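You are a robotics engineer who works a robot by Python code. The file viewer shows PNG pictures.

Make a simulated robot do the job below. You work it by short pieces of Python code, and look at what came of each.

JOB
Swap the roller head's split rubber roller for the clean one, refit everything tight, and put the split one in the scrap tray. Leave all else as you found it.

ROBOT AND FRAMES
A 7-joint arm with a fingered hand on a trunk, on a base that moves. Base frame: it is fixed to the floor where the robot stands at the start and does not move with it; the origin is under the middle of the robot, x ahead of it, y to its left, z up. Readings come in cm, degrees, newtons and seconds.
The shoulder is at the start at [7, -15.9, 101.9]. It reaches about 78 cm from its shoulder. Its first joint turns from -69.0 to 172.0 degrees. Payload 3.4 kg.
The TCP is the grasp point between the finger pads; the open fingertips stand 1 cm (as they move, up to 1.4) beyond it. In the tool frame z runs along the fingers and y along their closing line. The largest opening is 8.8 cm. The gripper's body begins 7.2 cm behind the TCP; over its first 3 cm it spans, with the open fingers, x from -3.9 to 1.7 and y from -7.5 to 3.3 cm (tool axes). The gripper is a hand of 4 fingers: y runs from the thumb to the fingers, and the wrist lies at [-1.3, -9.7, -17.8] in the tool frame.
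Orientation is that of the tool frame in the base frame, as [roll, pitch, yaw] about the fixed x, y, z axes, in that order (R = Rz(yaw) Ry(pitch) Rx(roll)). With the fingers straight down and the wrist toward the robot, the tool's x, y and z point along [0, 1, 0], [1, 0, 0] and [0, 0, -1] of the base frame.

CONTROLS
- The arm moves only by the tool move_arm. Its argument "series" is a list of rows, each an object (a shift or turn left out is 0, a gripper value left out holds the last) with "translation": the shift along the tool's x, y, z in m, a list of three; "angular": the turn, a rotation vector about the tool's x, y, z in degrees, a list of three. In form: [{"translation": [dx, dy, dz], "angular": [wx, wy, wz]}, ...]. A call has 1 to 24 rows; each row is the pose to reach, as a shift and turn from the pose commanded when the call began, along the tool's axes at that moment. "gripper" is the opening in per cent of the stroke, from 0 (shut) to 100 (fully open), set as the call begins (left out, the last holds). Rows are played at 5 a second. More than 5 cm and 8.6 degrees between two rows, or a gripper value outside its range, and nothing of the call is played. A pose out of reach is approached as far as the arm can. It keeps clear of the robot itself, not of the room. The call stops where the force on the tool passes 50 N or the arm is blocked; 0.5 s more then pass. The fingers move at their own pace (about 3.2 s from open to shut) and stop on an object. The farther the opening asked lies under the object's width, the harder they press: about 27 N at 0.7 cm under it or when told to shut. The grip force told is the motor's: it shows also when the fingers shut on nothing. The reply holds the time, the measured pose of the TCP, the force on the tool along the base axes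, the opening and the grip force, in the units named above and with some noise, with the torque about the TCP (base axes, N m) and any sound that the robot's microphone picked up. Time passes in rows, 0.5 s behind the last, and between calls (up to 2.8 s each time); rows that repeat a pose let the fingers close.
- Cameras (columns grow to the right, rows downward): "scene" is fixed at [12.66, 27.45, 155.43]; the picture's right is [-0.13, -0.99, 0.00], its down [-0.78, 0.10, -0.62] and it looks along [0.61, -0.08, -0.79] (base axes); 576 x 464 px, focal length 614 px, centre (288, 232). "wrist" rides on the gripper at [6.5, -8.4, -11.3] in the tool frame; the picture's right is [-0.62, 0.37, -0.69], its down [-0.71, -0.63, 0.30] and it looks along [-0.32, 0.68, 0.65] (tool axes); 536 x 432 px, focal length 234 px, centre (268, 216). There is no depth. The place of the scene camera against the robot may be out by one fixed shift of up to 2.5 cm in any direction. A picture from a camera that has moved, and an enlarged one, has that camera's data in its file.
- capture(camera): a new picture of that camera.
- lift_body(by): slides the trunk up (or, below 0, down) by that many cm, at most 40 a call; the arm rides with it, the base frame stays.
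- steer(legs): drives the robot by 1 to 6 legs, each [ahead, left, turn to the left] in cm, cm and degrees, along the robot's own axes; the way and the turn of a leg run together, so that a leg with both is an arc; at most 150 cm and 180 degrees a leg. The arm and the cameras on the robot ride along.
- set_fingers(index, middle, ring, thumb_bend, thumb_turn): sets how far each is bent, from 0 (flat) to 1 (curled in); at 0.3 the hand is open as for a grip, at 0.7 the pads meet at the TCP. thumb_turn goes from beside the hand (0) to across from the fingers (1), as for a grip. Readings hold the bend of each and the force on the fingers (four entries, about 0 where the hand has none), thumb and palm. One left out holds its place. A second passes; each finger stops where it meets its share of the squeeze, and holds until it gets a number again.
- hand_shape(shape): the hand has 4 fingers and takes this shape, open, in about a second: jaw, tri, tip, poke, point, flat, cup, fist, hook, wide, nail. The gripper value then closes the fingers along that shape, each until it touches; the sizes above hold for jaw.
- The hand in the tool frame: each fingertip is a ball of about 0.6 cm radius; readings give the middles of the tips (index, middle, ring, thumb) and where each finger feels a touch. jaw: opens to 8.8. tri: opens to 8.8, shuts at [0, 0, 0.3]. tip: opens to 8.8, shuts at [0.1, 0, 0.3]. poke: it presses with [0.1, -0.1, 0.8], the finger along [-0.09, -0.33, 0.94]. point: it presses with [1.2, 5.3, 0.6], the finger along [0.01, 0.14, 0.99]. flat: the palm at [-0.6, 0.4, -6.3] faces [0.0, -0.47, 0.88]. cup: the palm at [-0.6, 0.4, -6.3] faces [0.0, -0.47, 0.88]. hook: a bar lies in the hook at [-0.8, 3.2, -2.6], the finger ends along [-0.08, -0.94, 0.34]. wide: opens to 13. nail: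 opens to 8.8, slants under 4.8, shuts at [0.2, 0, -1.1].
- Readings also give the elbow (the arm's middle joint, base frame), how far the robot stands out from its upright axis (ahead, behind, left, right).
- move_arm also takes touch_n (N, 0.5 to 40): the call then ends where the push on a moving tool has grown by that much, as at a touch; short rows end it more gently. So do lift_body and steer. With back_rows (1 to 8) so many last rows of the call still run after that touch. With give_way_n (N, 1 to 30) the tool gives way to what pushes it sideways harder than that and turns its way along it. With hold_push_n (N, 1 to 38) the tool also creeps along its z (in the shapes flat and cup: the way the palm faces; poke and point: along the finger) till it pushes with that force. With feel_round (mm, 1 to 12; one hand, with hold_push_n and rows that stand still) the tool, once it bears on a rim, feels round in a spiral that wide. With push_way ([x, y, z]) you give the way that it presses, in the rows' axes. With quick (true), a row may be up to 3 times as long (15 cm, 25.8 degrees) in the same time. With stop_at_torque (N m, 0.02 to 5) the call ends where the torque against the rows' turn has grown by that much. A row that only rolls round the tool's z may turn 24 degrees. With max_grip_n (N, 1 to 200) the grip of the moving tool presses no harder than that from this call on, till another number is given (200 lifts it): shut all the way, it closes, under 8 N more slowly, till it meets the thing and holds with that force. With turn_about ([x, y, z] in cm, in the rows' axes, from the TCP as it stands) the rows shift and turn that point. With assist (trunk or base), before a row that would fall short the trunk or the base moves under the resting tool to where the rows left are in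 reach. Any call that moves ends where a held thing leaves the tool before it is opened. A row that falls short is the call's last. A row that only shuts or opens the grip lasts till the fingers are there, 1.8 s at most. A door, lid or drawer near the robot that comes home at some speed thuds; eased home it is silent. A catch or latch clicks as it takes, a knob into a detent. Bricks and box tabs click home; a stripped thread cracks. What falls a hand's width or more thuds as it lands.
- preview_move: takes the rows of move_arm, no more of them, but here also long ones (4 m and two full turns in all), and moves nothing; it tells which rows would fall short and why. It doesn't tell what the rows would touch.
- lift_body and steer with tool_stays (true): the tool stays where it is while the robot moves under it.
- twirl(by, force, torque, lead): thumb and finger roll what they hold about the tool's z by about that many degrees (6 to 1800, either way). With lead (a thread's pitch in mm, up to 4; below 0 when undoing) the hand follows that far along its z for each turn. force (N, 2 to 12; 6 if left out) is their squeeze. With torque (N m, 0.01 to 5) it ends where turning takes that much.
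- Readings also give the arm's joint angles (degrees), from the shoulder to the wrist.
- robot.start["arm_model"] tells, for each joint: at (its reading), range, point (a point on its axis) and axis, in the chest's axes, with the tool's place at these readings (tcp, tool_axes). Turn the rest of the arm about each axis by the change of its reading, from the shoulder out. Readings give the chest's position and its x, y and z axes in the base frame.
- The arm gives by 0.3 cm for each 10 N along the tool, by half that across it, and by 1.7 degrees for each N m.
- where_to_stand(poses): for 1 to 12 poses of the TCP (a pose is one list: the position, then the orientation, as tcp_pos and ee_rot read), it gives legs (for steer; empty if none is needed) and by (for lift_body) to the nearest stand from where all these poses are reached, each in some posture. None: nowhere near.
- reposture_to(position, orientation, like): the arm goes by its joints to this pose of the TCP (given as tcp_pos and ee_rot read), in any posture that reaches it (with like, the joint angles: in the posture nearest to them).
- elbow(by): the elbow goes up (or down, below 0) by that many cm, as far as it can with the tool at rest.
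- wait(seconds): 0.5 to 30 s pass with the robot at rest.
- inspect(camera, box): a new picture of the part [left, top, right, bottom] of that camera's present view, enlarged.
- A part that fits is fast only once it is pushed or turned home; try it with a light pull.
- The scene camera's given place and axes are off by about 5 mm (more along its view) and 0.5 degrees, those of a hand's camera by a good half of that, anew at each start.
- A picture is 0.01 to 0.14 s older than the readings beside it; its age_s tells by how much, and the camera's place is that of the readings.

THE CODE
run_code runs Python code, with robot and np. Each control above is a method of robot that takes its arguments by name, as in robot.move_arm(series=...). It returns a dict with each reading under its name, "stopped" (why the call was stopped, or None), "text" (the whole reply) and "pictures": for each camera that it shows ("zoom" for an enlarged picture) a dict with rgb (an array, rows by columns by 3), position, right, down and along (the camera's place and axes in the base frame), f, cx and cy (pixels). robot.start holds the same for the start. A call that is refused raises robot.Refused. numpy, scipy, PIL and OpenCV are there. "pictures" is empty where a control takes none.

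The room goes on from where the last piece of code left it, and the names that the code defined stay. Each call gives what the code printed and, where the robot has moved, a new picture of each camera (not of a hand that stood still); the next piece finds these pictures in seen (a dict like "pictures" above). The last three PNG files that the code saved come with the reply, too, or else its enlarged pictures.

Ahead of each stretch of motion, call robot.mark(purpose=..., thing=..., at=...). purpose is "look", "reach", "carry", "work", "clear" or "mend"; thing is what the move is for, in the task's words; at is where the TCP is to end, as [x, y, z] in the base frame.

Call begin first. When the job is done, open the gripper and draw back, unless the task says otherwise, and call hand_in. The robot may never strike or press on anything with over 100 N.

Request:
begin()

```text
The code runs in /workdir/runs/start0.
t: 0.0
tcp_pos: [27.65, 18.82, 104.29]
ee_rot: [-180.0, 0.0, 90.0]
contact_force: [0.6, -0.3, -0.1]
torque: [-0.01, -0.03, -0.02]
finger_gap: 8.77
finger_force: 0.1
shape: jaw
bend: [0.3, 0.3, 0.3, 0.3, 0.97]
finger forces: [0.0, 0.0, 0.1, 0.1, 0.1, 0.1]
fingertips: [[0.44, 4.98, 0.21], [-0.9, 4.99, 0.33], [-2.25, 4.96, 0.05], [-0.01, -4.9, 0.16]]
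joint angles: [169.6, -5.6, 77.0, 101.5, -48.8, -69.0, 94.0]
elbow: [12.8, -10.19, 129.05]
trunk travel left (down, up): [-64.2, 19.8]
robot x, y, heading: [-0.01, 0.23, 0.1]
stands out: [34.1, 22.5, 27.3, 22.2]
chest position: [-0.01, 0.01, 101.97]
chest axes: [[1.0, 0.0, 0.0001], [0.0, 1.0, 0.0002], [-0.0001, -0.0002, 1.0]]
at 0 s; pictures: scene, wrist
```

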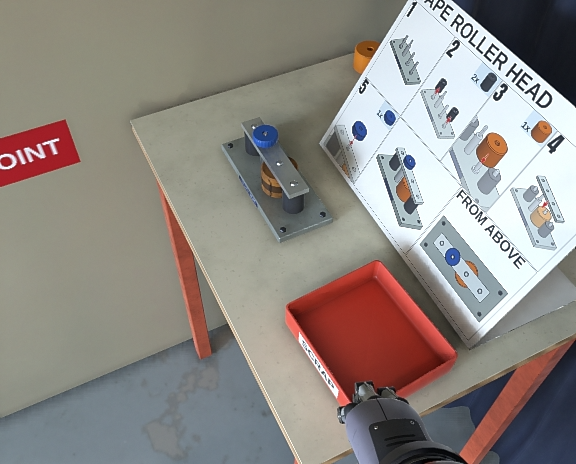

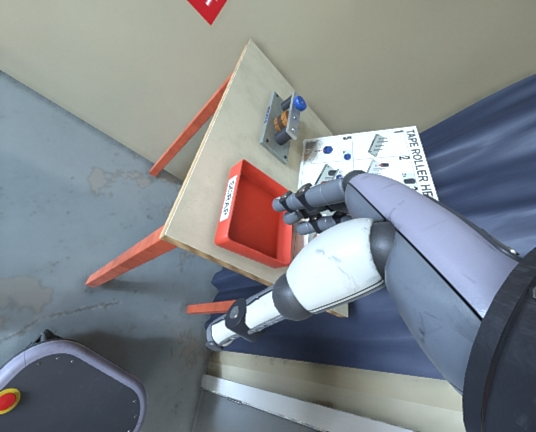

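```python
from PIL import Image
import json
def save(p,name):
    Image.fromarray(np.asarray(p['rgb']).astype(np.uint8)).save(name)
print(robot.start.keys())
print(robot.start['arm_model'])
for k,p in robot.start['pictures'].items():
    print(k,{a:b for a,b in p.items() if a!='rgb'})
z1=robot.inspect(camera='scene',box=[205,105,355,250]);save(z1['pictures']['zoom'],'z1.png')
z2=robot.inspect(camera='scene',box=[315,0,576,210]);save(z2['pictures']['zoom'],'z2.png')
z3=robot.inspect(camera='scene',box=[315,130,576,350]);save(z3['pictures']['zoom'],'z3.png')
print({a:b for a,b in z1['pictures']['zoom'].items() if a!='rgb'}, z1['pictures']['zoom']['rgb'].shape)
```

```text
dict_keys(['stopped', 'text', 't', 'tcp_pos', 'ee_rot', 'contact_force', 'torque', 'finger_gap', 'finger_force', 'shape', 'bend', 'finger forces', 'fingertips', 'joint angles', 'elbow', 'trunk travel left (down, up)', 'robot x, y, heading', 'stands out', 'chest position', 'chest axes', 'pictures', 'arm_model'])
{'at': [169.62, -5.55, 77.05, 101.51, -48.83, -69.0, 94.03], 'range': [[-66.0, 170.0], [-23.0, 147.0], [-147.0, 147.0], [2.0, 144.0], [-164.0, 164.0], [-115.0, 115.0], [-172.0, 172.0]], 'point': [[7.01, -9.2, 0.03], [7.01, -15.86, 0.03], [8.52, -15.05, 8.24], [12.61, -10.38, 27.03], [14.76, -0.85, 26.65], [18.01, 17.66, 20.17], [21.32, 17.66, 15.77]], 'axis': [[0.0, -1.0, 0.0002], [0.9836, 0.0, -0.1803], [0.1795, 0.0969, 0.979], [-0.9625, 0.2231, 0.1544], [0.1635, 0.9311, -0.3261], [0.7966, 0.0704, 0.6004], [0.6019, -0.0005, -0.7985]], 'slides': [False, False, False, False, False, False, False], 'tcp': [27.7, 18.91, 2.38], 'tool_axes': [[0.0001, 1.0, -0.0005], [1.0, -0.0001, 0.0002], [0.0002, -0.0005, -1.0]]}
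scene {'position': array([ 12.66,  27.45, 155.43]), 'right': array([-0.1292, -0.9916,  0.    ]), 'down': array([-0.7788,  0.1015, -0.619 ]), 'along': array([ 0.6138, -0.08  , -0.7854]), 'f': 613.9, 'cx': 288.0, 'cy': 232.0, 'age_s': 0.037}
wrist {'position': array([ 19.33,  25.41, 115.66]), 'right': array([ 0.3679, -0.62  ,  0.693 ]), 'down': array([-0.6301, -0.7143, -0.3045]), 'along': array([ 0.6837, -0.3247, -0.6535]), 'f': 234.5, 'cx': 268.0, 'cy': 216.0, 'age_s': 0.039}
{'position': array([ 12.66,  27.45, 155.43]), 'right': array([-0.1292, -0.9916,  0.    ]), 'down': array([-0.7788,  0.1015, -0.619 ]), 'along': array([ 0.6138, -0.08  , -0.7854]), 'f': 1964.6, 'cx': 313.6, 'cy': 406.4, 'age_s': 0.037} (464, 576, 3)
at 0 s; pictures: z1.png, z2.png, z3.png
```

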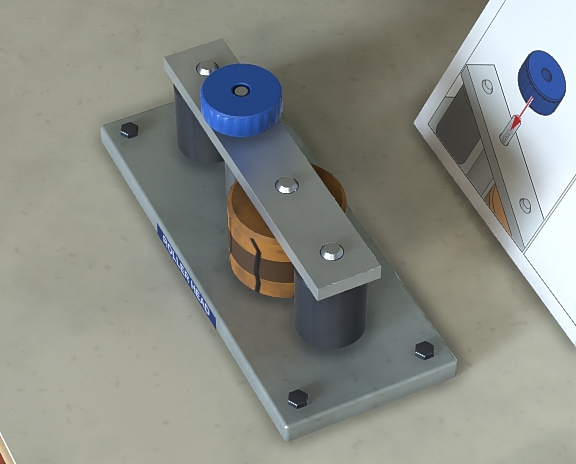

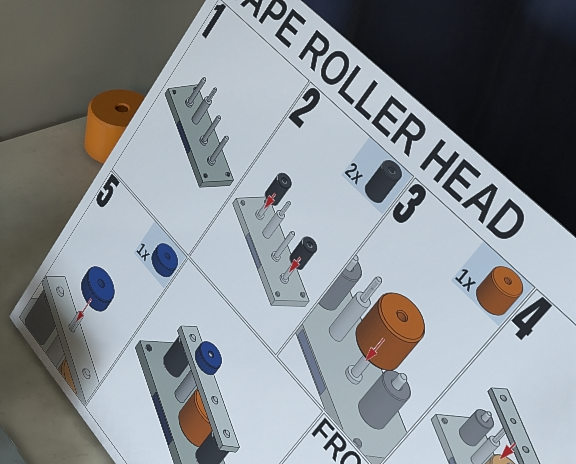

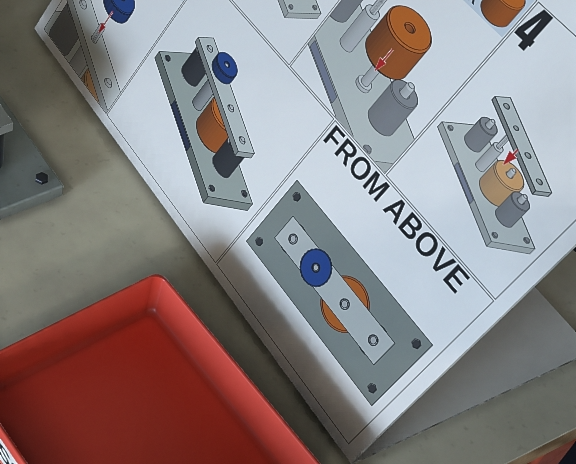

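```python
def zoom(cam,box,name=None):
    z=robot.inspect(camera=cam,box=box)['pictures']['zoom']
    if name: save(z,name)
    return z
za=zoom('scene',[225,110,321,187],'z1.png')
zb=zoom('scene',[245,165,341,242],'z2.png')
zc=zoom('scene',[320,20,416,97],'z3.png')
for z in (za,zb,zc): print(z['f'],z['cx'],z['cy'])
```

```text
3683.7 378.0 733.0
3683.7 258.0 403.0
3683.7 -192.0 1273.0
at 0 s; pictures: z1.png, z2.png, z3.png
```

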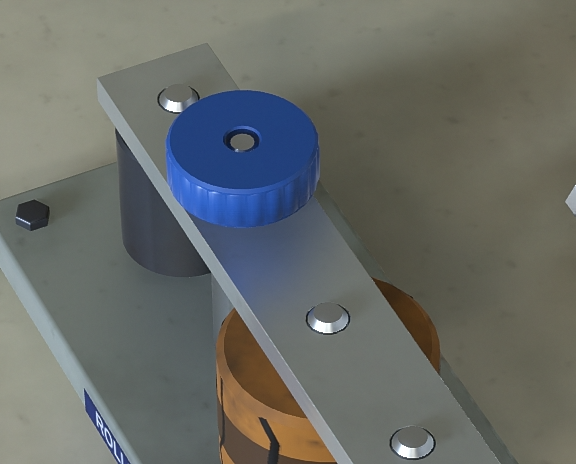

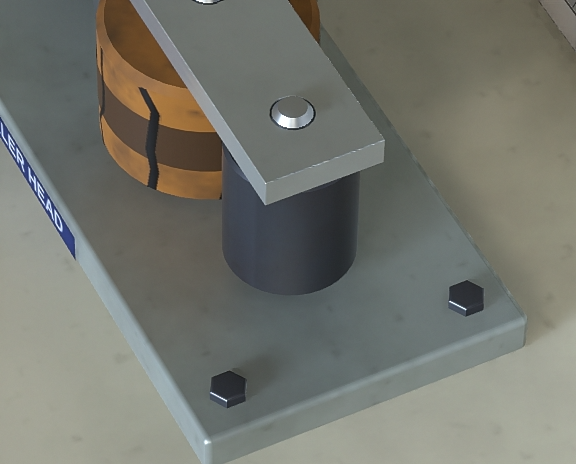

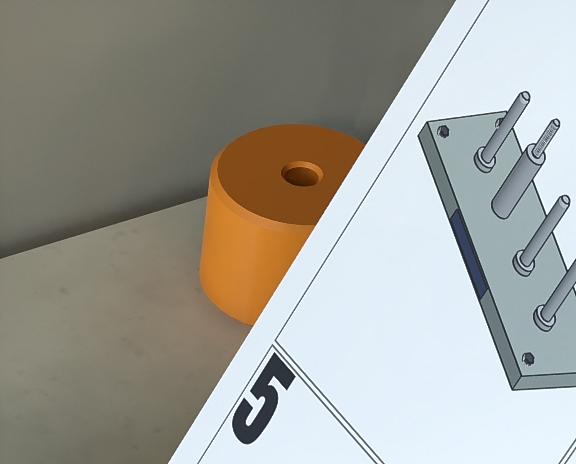

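```python
zd=zoom('scene',[380,25,500,145],'z1.png')
ze=zoom('scene',[440,105,576,255],'z2.png')
zw=zoom('wrist',[240,80,340,170],'z3.png')
for z in (zd,ze,zw): print(z['f'],z['cx'],z['cy'],z['rgb'].shape)
```

```text
2373.9 -299.7 800.4 (464, 576, 3)
1899.1 -314.9 392.9 (464, 576, 3)
1125.5 162.4 652.8 (432, 536, 3)
at 0 s; pictures: z1.png, z2.png, z3.png
```

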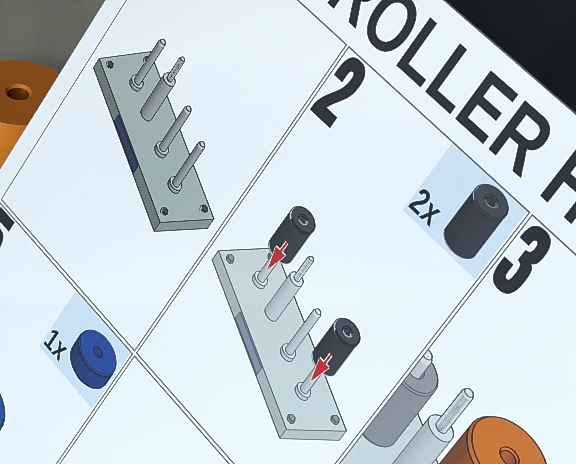

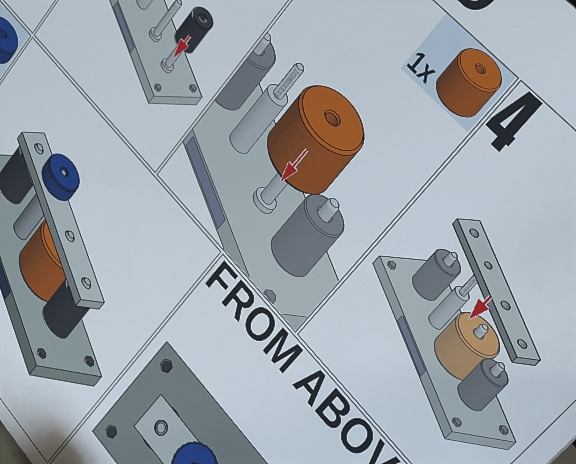

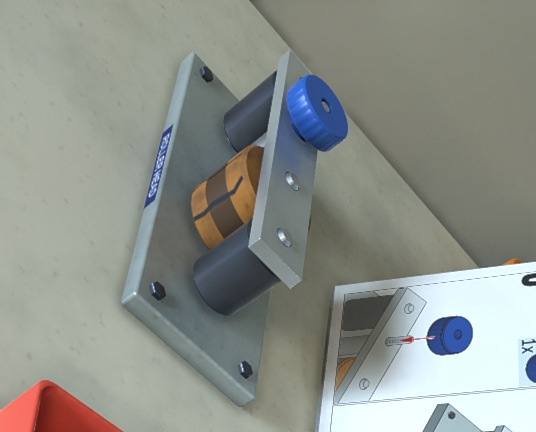

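```python
def ray(p,u,v):
    d=np.array(p['along'])+np.array(p['right'])*(u-p['cx'])/p['f']+np.array(p['down'])*(v-p['cy'])/p['f']
    return np.array(p['position'],float),d/np.linalg.norm(d)
def tri(obs):
    A=np.zeros((3,3));b=np.zeros(3)
    rs=[ray(*o) for o in obs]
    for o,d in rs:
        M=np.eye(3)-np.outer(d,d);A+=M;b+=M@o
    x=np.linalg.solve(A,b)
    return x,[np.linalg.norm(np.cross(x-o,d)) for o,d in rs]
def onz(p,u,v,z):
    o,d=ray(p,u,v);return o+d*(z-o[2])/d[2]
def proj(p,X):
    r=np.array(X,float)-np.array(p['position']);w=r@np.array(p['along'])
    return np.array([p['cx']+p['f']*(r@np.array(p['right']))/w,p['cy']+p['f']*(r@np.array(p['down']))/w]).T
np.set_printoptions(precision=2,suppress=True,linewidth=150)
S0=robot.start['pictures']['scene'];W0=robot.start['pictures']['wrist']
pts={'stud':[(za,241.5,142),(zw,326,106)],
'pinR':[(za,328,314),(zw,294,180)],
'pinN':[(za,412.5,438),(zw,286,236)],
'boltFL':[(za,32,211),(zw,209,73)],
'boltNL':[(zb,228,385),(zw,159,289)],
'boltNR':[(zb,466,294),(zw,247,368)],
'barNL':[(zb,266,183),(zw,262,236)],
'barNR':[(zb,384,140),(zw,302,279)],
'barFL':[(za,97,78),(zw,289,50)],
'tabFL':[(S0,131,120),(W0,250,39)],
}
for k,v in pts.items(): print(k,*tri(v))
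zw2=zoom('wrist',[330,110,420,182],'z1.png')
zw3=zoom('wrist',[150,140,320,290],'z2.png')
zs3=zoom('scene',[250,240,480,464],'z3.png')
```

```text
stud [82.19 21.6  91.27] [np.float64(0.2778903646822939), np.float64(0.2778903646823002)]
pinR [77.49 19.99 89.59] [np.float64(0.2730130843153571), np.float64(0.2730130843153499)]
pinN [72.99 18.48 89.63] [np.float64(0.25823843667425056), np.float64(0.25823843667424884)]
boltFL [87.64 26.95 84.41] [np.float64(0.36971330034444455), np.float64(0.36971330034445465)]
boltNL [68.54 20.61 84.73] [np.float64(0.3001583937270312), np.float64(0.300158393727033)]
boltNR [70.53 14.44 84.86] [np.float64(0.22818207554186706), np.float64(0.22818207554187003)]
barNL [70.47 19.47 89.85] [np.float64(0.25259527607439797), np.float64(0.2525952760743991)]
barNR [71.59 16.49 89.71] [np.float64(0.22368500111575285), np.float64(0.22368500111574774)]
barFL [87.38 24.95 89.23] [np.float64(0.3020314938202798), np.float64(0.30203149382028277)]
tabFL [98.76 44.1  82.12] [np.float64(0.2759492622691697), np.float64(0.2759492622691542)]
at 0 s; pictures: z1.png, z2.png, z3.png
```

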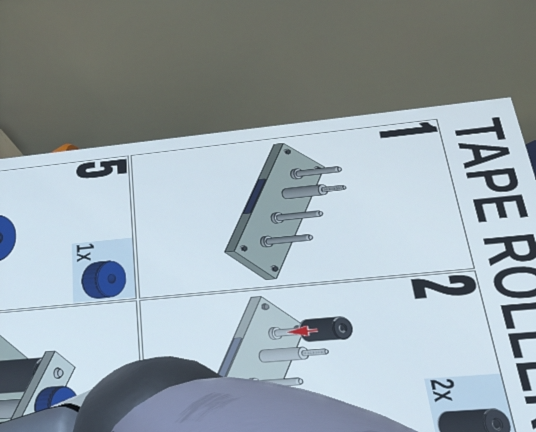

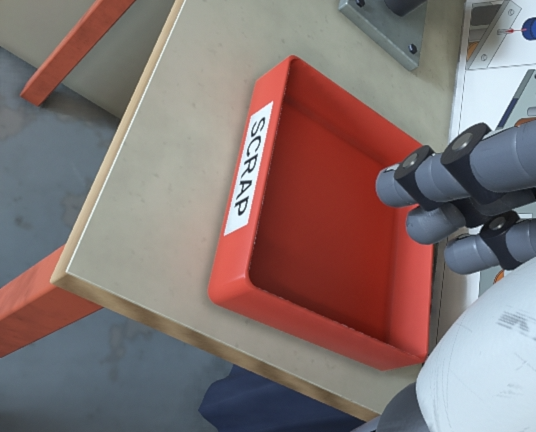

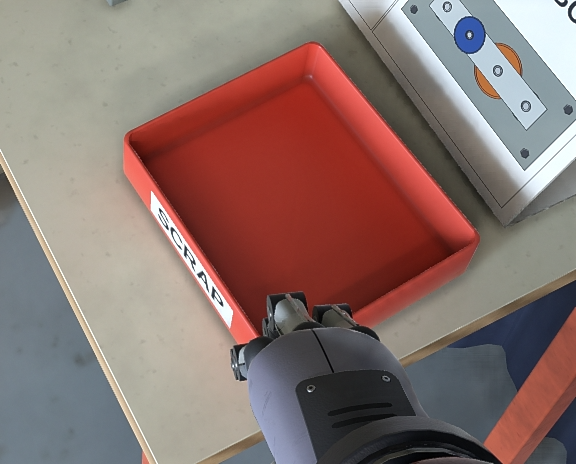

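```python
zt=82.7
for n,(u,v) in {'tabFL':(131,120),'tabNL':(299,466),'tabFar':(352,54),'tabNear':(576,314),'boardBL':(320,143),'boardBR':(469,347),'boardback':(576,300),'baseNL':(280,242),'baseNR':(332,222)}.items():
    print(n,onz(S0,u,v,zt))
print('wr tabNL',onz(zw3,52,279,zt), tri([(zw3,52,279),(zs3,150,470)]))
print('tray',tri([(zw3,293,56),(zs3,127,134)]))
for u,v in [(127,134),(317,42),(479,238)]: print(onz(zs3,u,v,86.5))
print(onz(zw3,250,286,86.5))
print('boardBL',tri([(S0,320,143),(zw,335,286)]))
print('boardTL', ray(zw2,511,97))
# board left edge: top-left 
print('board "1" corner',tri([(z2['pictures']['zoom'],220,1),(zw2,437,119)]))
print('board 5 corner',tri([(zc,275,341),(zw2,131,156)]))
print('roller top',[onz(zc,301,173,z) for z in (86,86.5,87,87.5)])
print('roller bottom left',onz(zc,199,275,zt))
```

```text
tabFL [97.99 44.22 82.7 ]
tabNL [35.06 23.24 82.7 ]
tabFar [111.82   1.91  82.7 ]
tabNear [ 50.29 -17.09  82.7 ]
boardBL [87.93 12.14 82.7 ]
boardBR [47.34 -1.06 82.7 ]
boardback [ 52.43 -18.02  82.7 ]
baseNL [67.77 21.47 82.7 ]
baseNR [70.56 13.12 82.7 ]
wr tabNL [34.44 22.02 82.7 ] (array([34.99, 22.62, 81.96]), [np.float64(0.7025822179884487), np.float64(0.7025822179884386)])
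tray (array([54.02, 21.87, 87.32]), [np.float64(0.2864280172824229), np.float64(0.2864280172824221)])
[54.54 22.09 86.5 ]
[59.98  8.62 86.5 ]
[44.67  2.21 86.5 ]
[39.73 14.77 86.5 ]
boardBL (array([86.93, 12.19, 83.64]), [np.float64(0.15055901262295657), np.float64(0.15055901262296645)])
boardTL (array([ 19.33,  25.41, 115.66]), array([ 0.93, -0.36, -0.08]))
board "1" corner (array([ 90.33,  -1.02, 106.76]), [np.float64(0.004791061360668565), np.float64(0.004791061360669463)])
board 5 corner (array([88.34,  5.27, 95.5 ]), [np.float64(0.13191269191553504), np.float64(0.13191269191554048)])
roller top [array([108.51,  -0.65,  86.  ]), array([107.82,  -0.44,  86.5 ]), array([107.13,  -0.24,  87.  ]), array([106.44,  -0.04,  87.5 ])]
roller bottom left [108.16   2.4   82.7 ]
at 0 s; pictures: none, as the robot has not moved
```

```python
from scipy.spatial.transform import Rotation as Rot
from scipy.optimize import least_squares
th=np.radians(18.3); A=np.array([np.cos(th),np.sin(th),0]); B=np.array([-np.sin(th),np.cos(th),0]); O=np.array([35,23,0.]); Z=np.array([0,0,1.])
def ab(X): X=np.array(X)-O; return np.array([X@A,X@B,X[2]])
def W(a,b,z): return O+a*A+b*B+z*Z
print('wall',ab(onz(S0,0,418,0)),ab(onz(S0,190,340,0)),'leg',ab(onz(S0,205,357,0)))
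print('wall wrist',ab(onz(W0,0,70,0)),ab(onz(W0,180,178,0)),'legs',ab(onz(W0,153,174,0)),ab(onz(W0,88,284,0)),ab(onz(W0,188,309,0)))
print('base outline',[onz(W0,u,v,25) for u,v in [(45,333),(100,352),(140,385),(146,415),(0,368)]])
am=robot.start['arm_model']
q0=np.array(am['at']);PT=np.array(am['point']);AX=np.array(am['axis']);RNG=np.array(am['range'])
def fk(q):
    R=np.eye(3);t=np.zeros(3);ps=[]
    for i in range(7):
        ps.append(R@PT[i]+t)
        Ri=Rot.from_rotvec(AX[i]/np.linalg.norm(AX[i])*np.radians(q[i]-q0[i])).as_matrix()
        t=t+R@(PT[i]-Ri@PT[i]);R=R@Ri
    return R@np.array(am['tcp'])+t,R@np.array(am['tool_axes']).T,np.array(ps)
print(fk(q0))
def Rdown(yawy):
    y=np.array([np.cos(np.radians(yawy)),np.sin(np.radians(yawy)),0]);z=-Z;return np.array([np.cross(y,z),y,z]).T
def eul(R): return Rot.from_matrix(R).as_euler('xyz',degrees=True)
def pose(X,R): return [float(v) for v in list(X)+list(eul(R))]
Rb=Rdown(18.3-90)
ps=[pose(W(44.3,-16.2,91),Rb),pose(W(42,-6,83.5),Rb),pose(W(10.5,-15,86),Rdown(18.3-110)),pose(W(61,-45,85),Rdown(18.3-70)),pose(W(40,-16,100),Rb)]
print(robot.where_to_stand(poses=ps))
```

```text
wall [67.55 52.33  0.  ] [67.51 -0.04  0.  ] leg [60.72 -1.97  0.  ]
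wall wrist [67.16 60.7   0.  ] [ 69.18 -17.     0.  ] legs [62.1  -4.08  0.  ] [ 3.13 -3.85  0.  ] [  5.13 -46.95   0.  ]
base outline [array([20.53, 19.75, 25.  ]), array([23.07,  5.26, 25.  ]), array([ 21.42, -10.9 ,  25.  ]), array([ 16.31, -17.93,  25.  ]), array([11.32, 21.04, 25.  ])]
(array([27.7 , 18.91,  2.38]), array([[ 0.,  1.,  0.],
       [ 1., -0., -0.],
       [-0.,  0., -1.]]), array([[  7.01,  -9.2 ,   0.03],
       [  7.01, -15.86,   0.03],
       [  8.52, -15.05,   8.24],
       [ 12.61, -10.38,  27.03],
       [ 14.76,  -0.85,  26.65],
       [ 18.01,  17.66,  20.17],
       [ 21.32,  17.66,  15.77]]))
{'stopped': None, 'text': 'legs: None\nby: None', 'legs': None, 'by': None, 'pictures': {}}
at 0 s; pictures: scene, wrist
```

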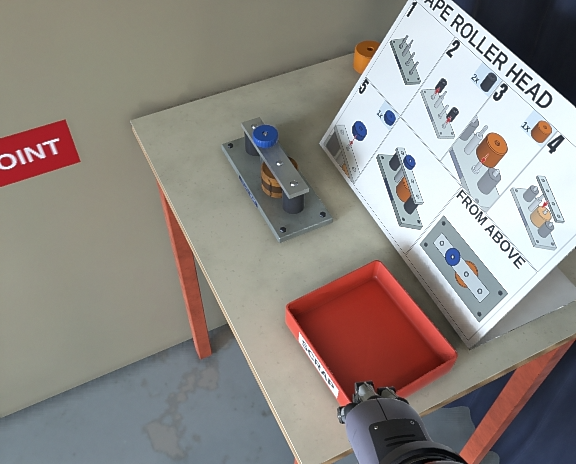

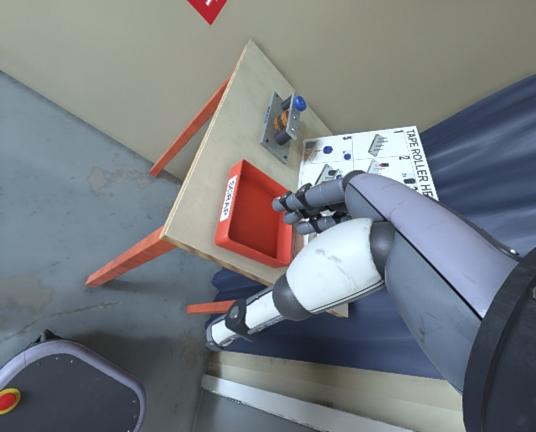

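```python
print([onz(W0,0,v,0) for v in (70,150,220,300,360)])
def ik(X,R,qref,w=0.002):
    def res(q):
        p,Rq,_=fk(q)
        return np.r_[p-X,Rot.from_matrix(R.T@Rq).as_rotvec()*30,w*(q-qref)]
    r=least_squares(res,np.clip(qref,RNG[:,0]+1,RNG[:,1]-1),bounds=(RNG[:,0],RNG[:,1]))
    return r.x,np.linalg.norm(r.fun[:6])
def tochest(st,X,R):
    a,b,psi,h=st;Rz=Rot.from_euler('z',psi+18.3,degrees=True).as_matrix();c=W(a,b,h)
    return Rz.T@(X-c),Rz.T@R,Rz,c
def test(st,targets,qref=np.array([0,40,0,90,0,0,0.])):
    for n,(a,b,z,yy) in targets.items():
        X,R,Rz,c=tochest(st,W(a,b,z),Rdown(18.3+yy))
        best=None
        for w5 in ([0,50,0],[0,-50,0],[90,50,90],[-90,-50,90],[-90,50,-90],[90,-50,-90]):
            qr=qref.copy();qr[4:]=w5
            q,e=ik(X,R,qr)
            sc=e*100+np.abs(q[4])/100+(1 if q[5]>0 else 0)
            if best is None or sc<best[0]: best=(sc,q,e)
        _,q,e=best;p=fk(q)[2]
        print(' ',n,np.round(q),'err %.2f'%e,'elbow',np.round(ab(Rz@p[3]+c)),'sh',np.round(ab(Rz@p[1]+c)))
T={'nut':(44.3,-16.2,91,-90),'bardown':(42,-6,83.5,-90),'tray':(10.5,-15,86,-100),'spare':(61,-45,85.5,-62)}
for st in [(42,23,-90,105),(38,22,-70,108),(36,24,-45,112),(36,26,-20,115)]:
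    print(st);test(st,T)
keep0=[zoom('scene',b) for b in ([215,110,311,187],[245,165,341,242],[320,20,416,97],[225,140,321,217])]
```

```text
[array([ 79.7 , 101.72,   0.  ]), array([56.8 , 75.16,  0.  ]), array([39.46, 55.04,  0.  ]), array([22.12, 34.93,  0.  ]), array([10.57, 21.53,  0.  ])]
(42, 23, -90, 105)
  nut [ 107.   32.   84.  132. -114.  -89.  102.] err 0.00 elbow [ 14.  -8. 112.] sh [ 26.  16. 105.]
  bardown [  83.   25.   85.  144. -131. -109.  114.] err 3.17 elbow [ 17. -10. 101.] sh [ 26.  16. 105.]
  tray [ 130.  -23.  -54.  137.  118.  -60. -113.] err 0.00 elbow [ 35.  -6. 121.] sh [ 26.  16. 105.]
  spare [ 89. -23.  75.  12. -81. -47.   9.] err 2.67 elbow [ 40.  -9. 104.] sh [ 26.  16. 105.]
(38, 22, -70, 108)
  nut [ 104.   46.   79.  142. -118.  -98.  114.] err 0.00 elbow [ 15. -16. 113.] sh [ 25.  10. 108.]
  bardown [  82.   28.   75.  144. -131. -115.  135.] err 4.59 elbow [ 24. -18. 104.] sh [ 25.  10. 108.]
  tray [ 11. 147. 114. 144.  -7.  18. -37.] err 1.43 elbow [  8.   7. 130.] sh [ 25.  10. 108.]
  spare [105. -12.   4.  38.  -7. -30.   9.] err 0.00 elbow [ 40. -14. 112.] sh [ 25.  10. 108.]
(36, 24, -45, 112)
  nut [  73.   76.   99.  144. -131. -104.  109.] err 2.85 elbow [ 17. -17. 110.] sh [ 30.   8. 112.]
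  bardown [  68.   51.   70.  144. -146. -115.  142.] err 6.49 elbow [ 28. -19. 104.] sh [ 30.   8. 112.]
  tray [ 14. 146.  75. 141. -44.  32.  -4.] err 0.00 elbow [ 13.  -1. 133.] sh [ 30.   8. 112.]
  spare [112.  14.  -6.  60.  -2. -14.   4.] err 0.00 elbow [ 43. -16. 119.] sh [ 30.   8. 112.]
(36, 26, -20, 115)
  nut [ 38. 123. 109. 144.  47.  66. -63.] err 5.12 elbow [ 22. -12. 126.] sh [ 37.   9. 115.]
  bardown [  2.  84. 111. 144.   7.  98. -31.] err 7.92 elbow [ 29. -18. 109.] sh [ 37.   9. 115.]
  tray [  3.  10. -44. 124.  22. 106. 133.] err 0.00 elbow [34.  3. 88.] sh [ 37.   9. 115.]
  spare [122.  47. -18.  68.  -2.  -7.  -8.] err 0.00 elbow [ 46. -17. 123.] sh [ 37.   9. 115.]
at 0 s; pictures: 017_zoom.png, 018_zoom.png, 019_zoom.png
```

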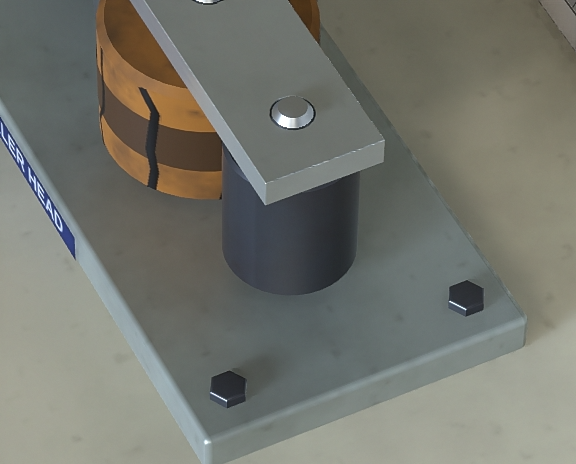

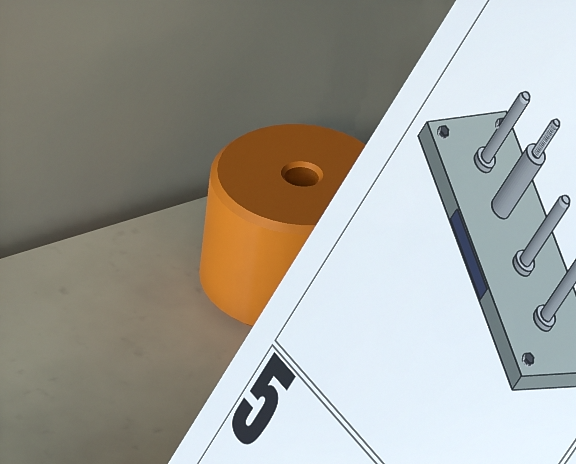

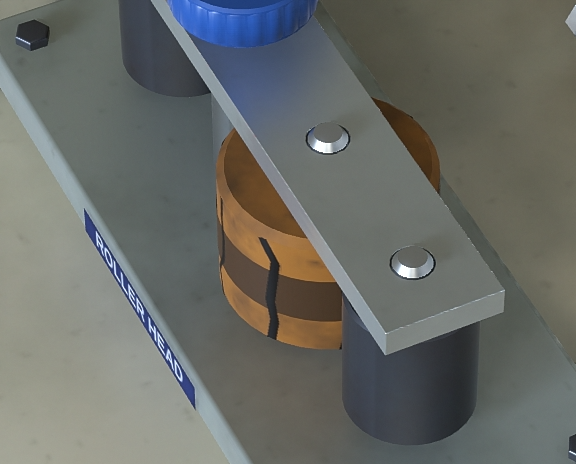

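```python
robot.mark(purpose='reach',thing='blue thumb nut of the roller head',at=[82.2,21.6,100.0])
r=robot.steer(legs=[[0.7,48.3,-30]])
print(r['text'])
for k,p in r['pictures'].items(): print(k,{a:b for a,b in p.items() if a!='rgb'})
```

```text
t: 6.6
tcp_pos: [37.65, 38.34, 104.22]
ee_rot: [180.0, -0.1, 71.3]
contact_force: [-0.4, -0.3, 0.3]
torque: [-0.02, -0.01, 0.0]
finger_gap: 8.78
finger_force: 0.0
shape: jaw
bend: [0.3, 0.3, 0.3, 0.3, 0.97]
finger forces: [0.0, 0.1, 0.0, 0.0, 0.0, 0.1]
fingertips: [[0.44, 4.98, 0.21], [-0.9, 4.99, 0.33], [-2.25, 4.96, 0.05], [-0.01, -4.9, 0.16]]
joint angles: [169.6, -5.6, 77.0, 101.5, -48.8, -69.0, 94.0]
elbow: [13.89, 15.42, 128.77]
trunk travel left (down, up): [-64.2, 19.8]
robot x, y, heading: [4.92, 29.53, -18.9]
stands out: [34.1, 22.5, 27.3, 25.5]
chest position: [5.28, 29.39, 101.88]
chest axes: [[0.9466, -0.3223, 0.0001], [0.3223, 0.9466, 0.0002], [-0.0002, -0.0001, 1.0]]
stops so far: 1
stopped in leg 1: the robot was blocked (the scanner: something stands in the base's way); the commanded pose is now the measured one
at 7 s; pictures: scene, wrist
```

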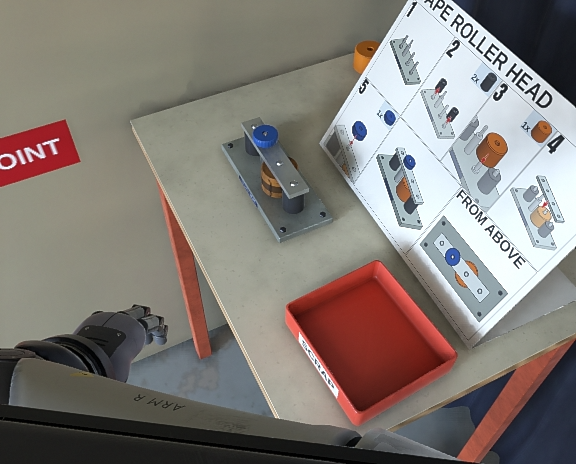

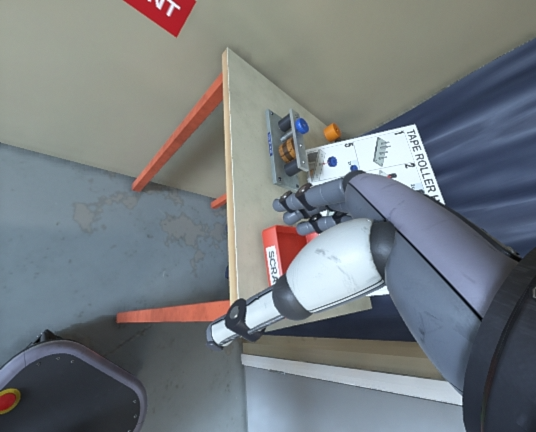

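```python
W1=seen['wrist'];S1=seen['scene']
print({a:b for a,b in W1.items() if a!='rgb'})
print([ab(onz(W1,0,v,0)) for v in (143,180,220,260,300,360)])
print('robot',ab([5.1,29.45,0]))
print('leg',ab(onz(W1,118,318,0)),ab(onz(W1,135,190,0)),ab(onz(W1,213,206,0)))
print('floor/wall line',ab(onz(W1,244,370,0)),ab(onz(W1,248,431,0)))
y1=zoom('wrist',[0,230,250,432],'z1.png')
y2=zoom('wrist',[255,100,355,190],'z2.png')
y3=zoom('wrist',[0,0,268,216],'z3.png')
```

```text
{'position': array([ 31.64,  47.25, 115.66]), 'right': array([ 0.15, -0.71,  0.69]), 'down': array([-0.83, -0.47, -0.3 ]), 'along': array([ 0.54, -0.53, -0.65]), 'f': 234.5, 'cx': 268.0, 'cy': 216.0, 'age_s': 0.018}
[array([66.92, 41.86,  0.  ]), array([52.6 , 38.77,  0.  ]), array([38.19, 35.66,  0.  ]), array([24.77, 32.77,  0.  ]), array([12.24, 30.06,  0.  ]), array([-5.06, 26.33,  0.  ])]
robot [-26.36  15.51   0.  ]
leg [ 3.83 -3.67  0.  ] [61.21 -3.66  0.  ] [ 63.08 -47.07   0.  ]
floor/wall line [-27.58 -66.3    0.  ] [-53.91 -67.39   0.  ]
at 7 s; pictures: z1.png, z2.png, z3.png
```

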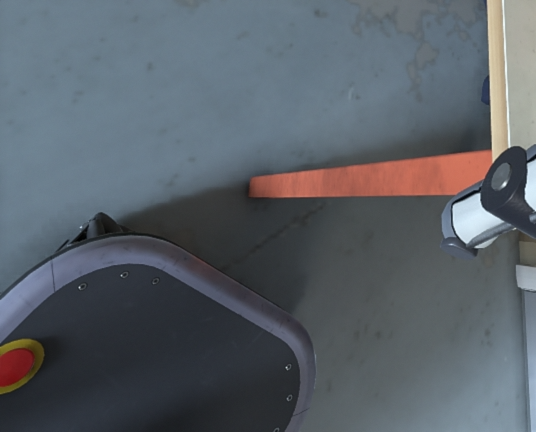

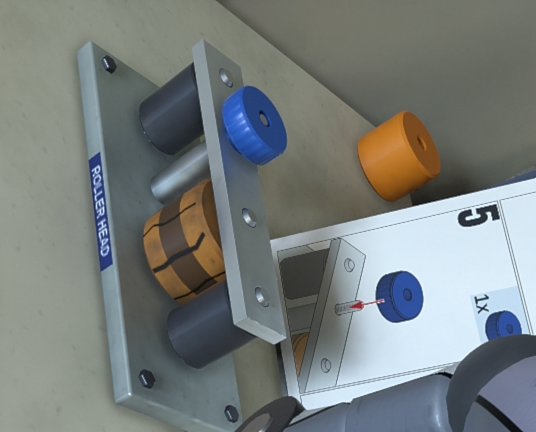

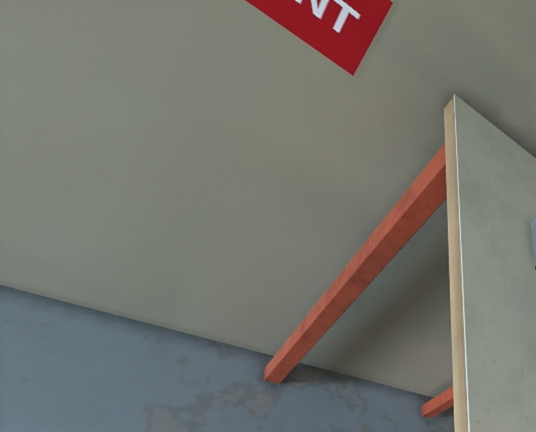

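```python
def Rof(r): return Rot.from_euler('xyz',r['ee_rot'],degrees=True).as_matrix()
R0=Rof(robot.start);P0=np.array(robot.start['tcp_pos'])
camt={'position':R0.T@(W0['position']-P0),**{k:R0.T@W0[k] for k in('right','down','along')}}
print(camt)
def wcam(P,R): return {'position':P+R@camt['position'],**{k:R@camt[k] for k in('right','down','along')},'f':234.5,'cx':268,'cy':216}
Pc=np.array(r['tcp_pos']);Rc=Rof(r)
fl=np.array([W(-45,45,0),W(-25,48,0),W(-10,42,0),W(-10,70,0),W(15,40,0),W(15,70,0),W(45,65,0),W(45,30,0)])
for rv in ([0,35,0],[20,35,0],[30,30,0],[35,25,-20],[20,25,-30],[40,20,0]):
    Rn=Rc@Rot.from_rotvec(rv,degrees=True).as_matrix()
    wr=np.array([-1.3,-9.7,-17.8]);Pn=Pc+Rc@wr-Rn@wr
    print(rv,np.round(proj(wcam(Pn,Rn),fl)).tolist(),ab(Pn))
```

```text
{'position': array([  6.59,  -8.32, -11.37]), 'right': array([-0.62,  0.37, -0.69]), 'down': array([-0.71, -0.63,  0.3 ]), 'along': array([-0.32,  0.68,  0.65])}
[0, 35, 0] [[123.0, 775.0], [120.0, 615.0], [149.0, 517.0], [34.0, 565.0], [159.0, 412.0], [61.0, 441.0], [96.0, 342.0], [184.0, 325.0]] [ 13.33  21.69 108.2 ]
[20, 35, 0] [[214.0, 485.0], [205.0, 418.0], [220.0, 371.0], [152.0, 381.0], [222.0, 309.0], [157.0, 317.0], [172.0, 253.0], [240.0, 247.0]] [  8.9   26.02 106.08]
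[30, 30, 0] [[221.0, 400.0], [215.0, 349.0], [228.0, 313.0], [168.0, 316.0], [232.0, 260.0], [172.0, 262.0], [185.0, 204.0], [251.0, 203.0]] [  5.44  27.16 104.89]
[35, 25, -20] [[192.0, 373.0], [203.0, 324.0], [227.0, 297.0], [173.0, 278.0], [248.0, 249.0], [194.0, 231.0], [224.0, 183.0], [284.0, 203.0]] [  2.09  29.15 105.03]
[20, 25, -30] [[98.0, 467.0], [130.0, 394.0], [167.0, 358.0], [107.0, 329.0], [203.0, 303.0], [146.0, 275.0], [190.0, 229.0], [249.0, 257.0]] [  5.73  28.07 105.5 ]
[40, 20, 0] [[211.0, 322.0], [208.0, 281.0], [222.0, 251.0], [165.0, 248.0], [229.0, 201.0], [169.0, 197.0], [184.0, 139.0], [253.0, 145.0]] [  0.71  27.05 103.69]
at 7 s; pictures: none, as the robot has not moved
```

```python
rv=np.array([35,22,0.])
robot.mark(purpose='look',thing='floor in the way to the roller head',at=[float(v) for v in W(2.5,27,104)])
rows=[{'angular':list(map(float,rv*s))} for s in (0.1,0.28,0.48,0.68,0.87,1)]
r=robot.move_arm(series=rows,turn_about=[-1.3,-9.7,-17.8])
print(r['text'])
```

```text
t: 8.3
tcp_pos: [28.93, 48.86, 103.72]
ee_rot: [-143.6, -20.4, 64.3]
contact_force: [0.0, 0.3, 0.6]
torque: [-0.01, 0.01, 0.0]
finger_gap: 8.78
finger_force: 0.1
shape: jaw
bend: [0.3, 0.3, 0.3, 0.3, 0.97]
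finger forces: [0.0, 0.0, 0.0, 0.1, 0.0, 0.0]
fingertips: [[0.44, 4.98, 0.21], [-0.9, 4.99, 0.33], [-2.25, 4.96, 0.05], [-0.01, -4.9, 0.16]]
joint angles: [166.4, -4.8, 79.4, 101.6, -14.0, -51.1, 90.8]
elbow: [15.05, 14.59, 128.49]
joints allow a turn about the tool's z of: [40.0, -200.0]
trunk travel left (down, up): [-64.2, 19.8]
robot x, y, heading: [4.92, 29.54, -18.9]
stands out: [24.4, 22.5, 28.4, 25.5]
chest position: [5.27, 29.4, 101.89]
chest axes: [[0.9466, -0.3223, 0.0002], [0.3223, 0.9466, 0.0001], [-0.0002, -0.0001, 1.0]]
stops so far: 1
at 8 s; pictures: scene, wrist
```

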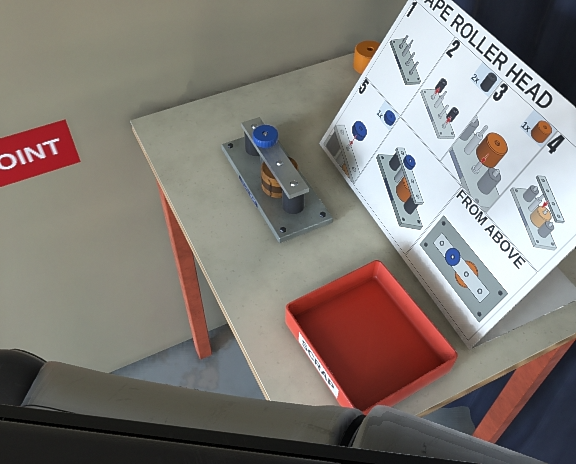

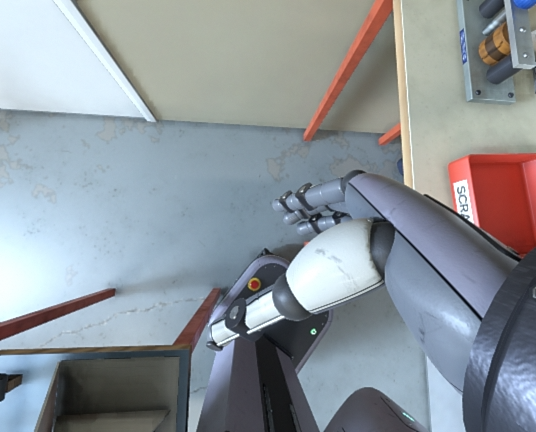

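```python
W2=seen['wrist']
print('leg2',ab(onz(W2,217,289,0)),ab(onz(W2,113,291,0)))
y1=zoom('wrist',[150,230,350,400],'z1.png')
for z in (60,70,75,80): print(z,ab(onz(W2,191,346,z)),ab(onz(W2,0,351,z)))
print('door',ab(onz(W2,155,121,0)))
c=np.array([5.1,29.45,0]);Rz=Rot.from_euler('z',-18.85,degrees=True).as_matrix()
print('leg2 robot frame',Rz.T@(onz(W2,217,289,0)-c),'leg1',Rz.T@(W(3.8,-3.7,0)-c))
for z in (20,25,30): print(z,[Rz.T@(onz(W2,u,v,z)-c) for u,v in [(215,310),(240,275),(256,258),(275,255),(332,312),(330,328),(300,368)]])
```

```text
leg2 [-17.86  39.7    0.  ] [-19.02  87.25   0.  ]
60 [-20.11  38.71  60.  ] [-20.47  78.71  60.  ]
70 [-16.19  36.77  70.  ] [-16.48  70.01  70.  ]
75 [-14.22  35.8   75.  ] [-14.48  65.66  75.  ]
80 [-12.26  34.84  80.  ] [-12.49  61.32  80.  ]
door [66.07 75.45  0.  ]
leg2 robot frame [-7.83 24.41  0.  ] leg1 [35.64  2.9   0.  ]
20 [array([-10.46,  20.27,  20.  ]), array([ 6.16, 21.09, 20.  ]), array([15.58, 20.24, 20.  ]), array([21.49, 14.74, 20.  ]), array([ 17.89, -18.69,  20.  ]), array([ 12.27, -21.77,  20.  ]), array([ -7.36, -20.87,  20.  ])]
25 [array([-9.1 , 20.62, 25.  ]), array([ 6.68, 21.39, 25.  ]), array([15.62, 20.59, 25.  ]), array([21.23, 15.36, 25.  ]), array([ 17.82, -16.38,  25.  ]), array([ 12.48, -19.31,  25.  ]), array([ -6.16, -18.45,  25.  ])]
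30 [array([-7.75, 20.97, 30.  ]), array([ 7.2, 21.7, 30. ]), array([15.66, 20.94, 30.  ]), array([20.98, 15.99, 30.  ]), array([ 17.74, -14.06,  30.  ]), array([ 12.69, -16.84,  30.  ]), array([ -4.96, -16.03,  30.  ])]
at 8 s; pictures: z1.png
```

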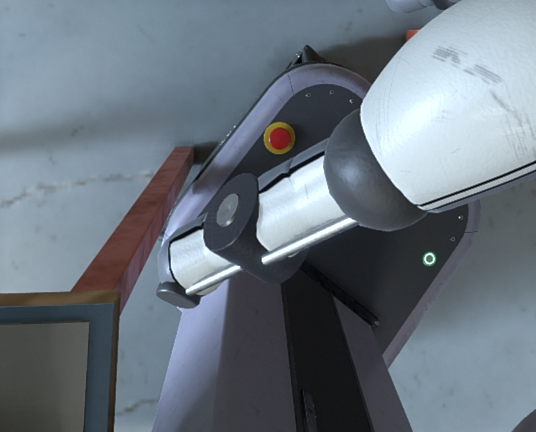

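```python
y1=zoom('wrist',[165,275,255,355],'z1.png')
y2=zoom('wrist',[245,220,335,292],'z2.png')
y3=zoom('wrist',[0,270,200,432],'z3.png')
for y in (y1,y2,y3): print(y['f'],y['cx'],y['cy'])
print(ab(W2['position']),proj(W2,[W2['position'][0],W2['position'][1],0]))
```

```text
1266.1 581.2 -318.6
1396.4 137.0 -22.2
625.3 714.7 -144.0
[  3.13  27.24 119.17] [244.36 245.98]
at 8 s; pictures: z1.png, z2.png, z3.png
```

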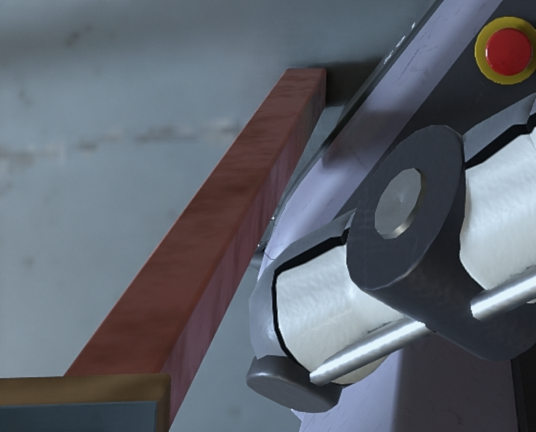

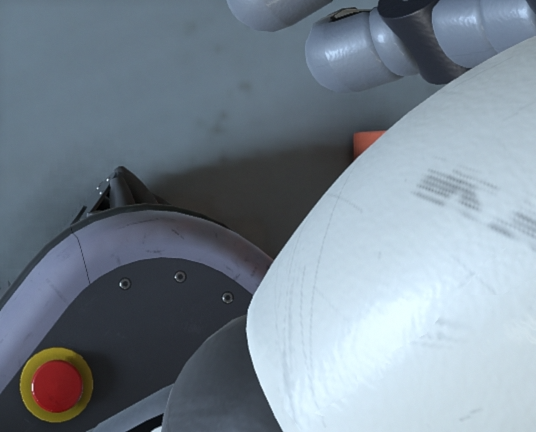

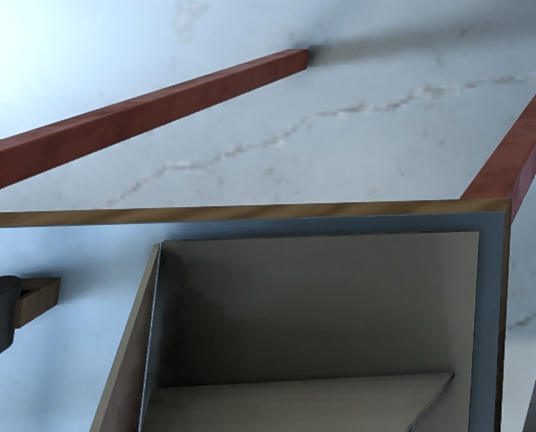

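```python
L2=onz(y1,325,68,0);L2b=onz(y1,288,69,0);L2c=onz(y1,326,105,0)
print(ab(L2),ab(L2b),ab(L2c),Rz.T@(L2-c),Rz.T@(L2c-c))
L1=onz(y2,353,133,0);print('L1 far corner',ab(L1))
y0={**{k:W1[k] for k in ('position','right','down','along')},'f':234.5*432/202}
y0['cx']=(268-125)*432/202+268;y0['cy']=(216-331)*432/202+216
print(ab(onz(y0,250,178,0)),ab(onz(y0,250,197,0)))
for z in (10,15,20,25): print(z,[Rz.T@(onz(y1,u,v,z)-c) for u,v in [(435,0),(330,130),(290,185)]],[Rz.T@(onz(y2,u,v,z)-c) for u,v in [(2,295),(70,226),(140,204),(215,220),(272,258)]])
for z in (10,15,20,25): print(z,[Rz.T@(onz(y0,u,v,z)-c) for u,v in [(0,295),(60,248),(150,235),(290,315),(316,370),(301,430)]])
```

```text
[-17.19  38.03   0.  ] [-17.3  41.3   0. ] [-20.41  37.79   0.  ] [-6.29 23.49  0.  ] [-8.71 21.35  0.  ]
L1 far corner [ 5.85 -3.42  0.  ]
[ 5.66 -2.94  0.  ] [ 2.35 -3.36  0.  ]
10 [array([ 5.38, 20.15, 10.  ]), array([-7.92, 20.31, 10.  ]), array([-13.18,  20.1 ,  10.  ])] [array([ 8.57, 20.19, 10.  ]), array([15.82, 19.36, 10.  ]), array([20.49, 16.15, 10.  ]), array([23.16, 10.77, 10.  ]), array([23.64,  5.44, 10.  ])]
15 [array([ 5.89, 20.47, 15.  ]), array([-6.81, 20.62, 15.  ]), array([-11.82,  20.42,  15.  ])] [array([ 8.93, 20.51, 15.  ]), array([15.84, 19.72, 15.  ]), array([20.3 , 16.65, 15.  ]), array([22.86, 11.52, 15.  ]), array([23.31,  6.44, 15.  ])]
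20 [array([ 6.39, 20.79, 20.  ]), array([-5.69, 20.94, 20.  ]), array([-10.47,  20.74,  20.  ])] [array([ 9.29, 20.83, 20.  ]), array([15.87, 20.08, 20.  ]), array([20.12, 17.16, 20.  ]), array([22.55, 12.27, 20.  ]), array([22.98,  7.43, 20.  ])]
25 [array([ 6.9 , 21.11, 25.  ]), array([-4.58, 21.25, 25.  ]), array([-9.11, 21.07, 25.  ])] [array([ 9.65, 21.15, 25.  ]), array([15.9 , 20.44, 25.  ]), array([19.93, 17.66, 25.  ]), array([22.24, 13.02, 25.  ]), array([22.65,  8.43, 25.  ])]
10 [array([ 9.87, 20.35, 10.  ]), array([16.3, 19.5, 10. ]), array([22.26, 11.95, 10.  ]), array([ 22.84, -13.77,  10.  ]), array([ 18.64, -23.18,  10.  ]), array([ 11.7 , -26.48,  10.  ])]
15 [array([10.32, 20.59, 15.  ]), array([16.45, 19.78, 15.  ]), array([22.12, 12.59, 15.  ]), array([ 22.67, -11.91,  15.  ]), array([ 18.67, -20.88,  15.  ]), array([ 12.06, -24.02,  15.  ])]
20 [array([10.77, 20.83, 20.  ]), array([16.59, 20.06, 20.  ]), array([21.98, 13.22, 20.  ]), array([ 22.51, -10.06,  20.  ]), array([ 18.71, -18.58,  20.  ]), array([ 12.43, -21.57,  20.  ])]
25 [array([11.22, 21.07, 25.  ]), array([16.74, 20.34, 25.  ]), array([21.85, 13.86, 25.  ]), array([22.34, -8.21, 25.  ]), array([ 18.74, -16.28,  25.  ]), array([ 12.79, -19.11,  25.  ])]
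at 8 s; pictures: none, as the robot has not moved
```

```python
from scipy.spatial.transform import Slerp
last=r
def show(r):
    print('t',r['t'],'ab',ab(r['tcp_pos']),'rot',r['ee_rot'],'F',r['contact_force'],'T',r['torque'],'gap',r['finger_gap'],'ff',r['finger_force'],r['finger forces'],'stopped',r['stopped'])
def mkrows(P,R,poses):
    return [{'translation':[float(v) for v in R.T@(p-P)/100],'angular':[float(v) for v in Rot.from_matrix(R.T@Q).as_rotvec(degrees=True)]} for p,Q in poses]
def path(P,R,wps,step=3.5,astep=7.0,rnd=3.0):
    Ps=[P]+[np.array(w[0],float) for w in wps];Rs=[R]+[w[1] for w in wps]
    L=[max(np.linalg.norm(Ps[i+1]-Ps[i])/step,np.degrees(Rot.from_matrix(Rs[i].T@Rs[i+1]).magnitude())/astep,1e-3) for i in range(len(wps))]
    s=np.r_[0,np.cumsum(L)];sl=Slerp(s,Rot.from_matrix(Rs));Ps=np.array(Ps)
    lin=lambda t:np.array([np.interp(t,s,Ps[:,k]) for k in range(3)])
    def at(t):
        for i in range(1,len(s)-1):
            h=min(rnd/step,L[i-1]/2,L[i]/2)
            if abs(t-s[i])<h:
                u=(t-s[i]+h)/(2*h);return (1-u)**2*lin(s[i]-h)+2*u*(1-u)*Ps[i]+u*u*lin(s[i]+h)
        return lin(t)
    n=int(np.ceil(s[-1]+1.3));w=np.ones(n)
    w[0]=0.5;w[-1]=0.4
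    if n>3:w[-2]=0.8
    ts=np.minimum(np.cumsum(w)/w.sum()*s[-1],s[-1])
    return [(at(t),sl(t).as_matrix()) for t in ts]
cmd=None
def cur():
    return cmd if cmd is not None else (np.array(last['tcp_pos']),Rof(last))
def go(wps,step=3.5,astep=7.0,rnd=3.0,preview=False,**kw):
    global last,cmd
    P,R=cur();ps=path(P,R,wps,step,astep,rnd);rows=mkrows(P,R,ps)
    if preview: print(len(rows),robot.preview_move(series=rows)['text']);return
    last=robot.move_arm(series=rows,**kw)
    cmd=None if (last['stopped'] or any(k in kw for k in('hold_push_n','give_way_n'))) else ps[-1]
    show(last);return last
def base(r):
    ax=np.array(r['chest axes']);return np.array(r['chest position'][:2]),np.degrees(np.arctan2(ax[0][1],ax[0][0]))
def leg(frm,to):
    (p,h),(q,g)=frm,to;t=np.radians(g-h);an=-(np.radians(h)+t/2)
    d=np.array([[np.cos(an),-np.sin(an)],[np.sin(an),np.cos(an)]])@(np.array(q)-p)/np.sinc(t/2/np.pi)
    return [float(d[0]),float(d[1]),float(g-h)]
def st(a,b,psi): return W(a,b,0)[:2],psi+18.3
k=robot.capture(camera='wrist');print(k.keys(),k['pictures']['wrist']['position'],W2['position'])
x,e=tri([(zc,301,173),(W1,337.1,130.2)]);print('spare',ab(x),e)
Ptr=c+Rz@np.array([33,2,105]);Rtr=Rdown(-18.85-30)
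go([(Ptr,Rtr)],preview=True)
print(leg(base(last),st(-29.1,7.1,25.5)))
T={'nut':(44.3,-16.2,91,-90),'nutup':(44.3,-16.2,98,-90),'bardown':(42,-6,83.5,-90),'tray':(10.5,-15,86,-100)}
test((28,40,-60,102),T,np.array([110,20,70,100,0,0,0.]));test((37.5,22.3,-60,102),{'spare':(61,-45,85.5,-62)},np.array([110,20,70,100,0,0,0.]))
```

```text
dict_keys(['stopped', 'text', 'taken', 'pictures']) [ 29.42  49.85 119.17] [ 29.42  49.85 119.17]
spare [ 61.07 -44.72  86.98] [np.float64(0.09763392679543219), np.float64(0.0976339267954167)]
10 every row is in reach
fingertips at the last pose, as now bent (base frame): [[40.7, 17.4, 104.7], [39.7, 16.4, 104.6], [38.7, 15.4, 104.9], [33.8, 24.5, 104.8]]
[-2.1327728468282103, -9.001293944042182, 62.60277031684271]
  nut [150. -22.  -8.  98.  -0. -22.  40.] err 0.00 elbow [ 34.  17. 123.] sh [ 18.  26. 102.]
  nutup [157. -15.  -3.  93. -11. -34.  45.] err 0.00 elbow [ 30.  18. 126.] sh [ 18.  26. 102.]
  bardown [ 125.   38.   51.  124. -112.  -76.  116.] err 0.00 elbow [ 14.   1. 114.] sh [ 18.  26. 102.]
  tray [164.  16. -40. 124.  -1.   4.  -1.] err 0.00 elbow [ 14.  13. 127.] sh [ 18.  26. 102.]
  spare [119.   5.  13.  55. -29. -29.  20.] err 0.00 elbow [ 39. -15. 113.] sh [ 27.   8. 102.]
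at 8 s; pictures: scene, wrist
```

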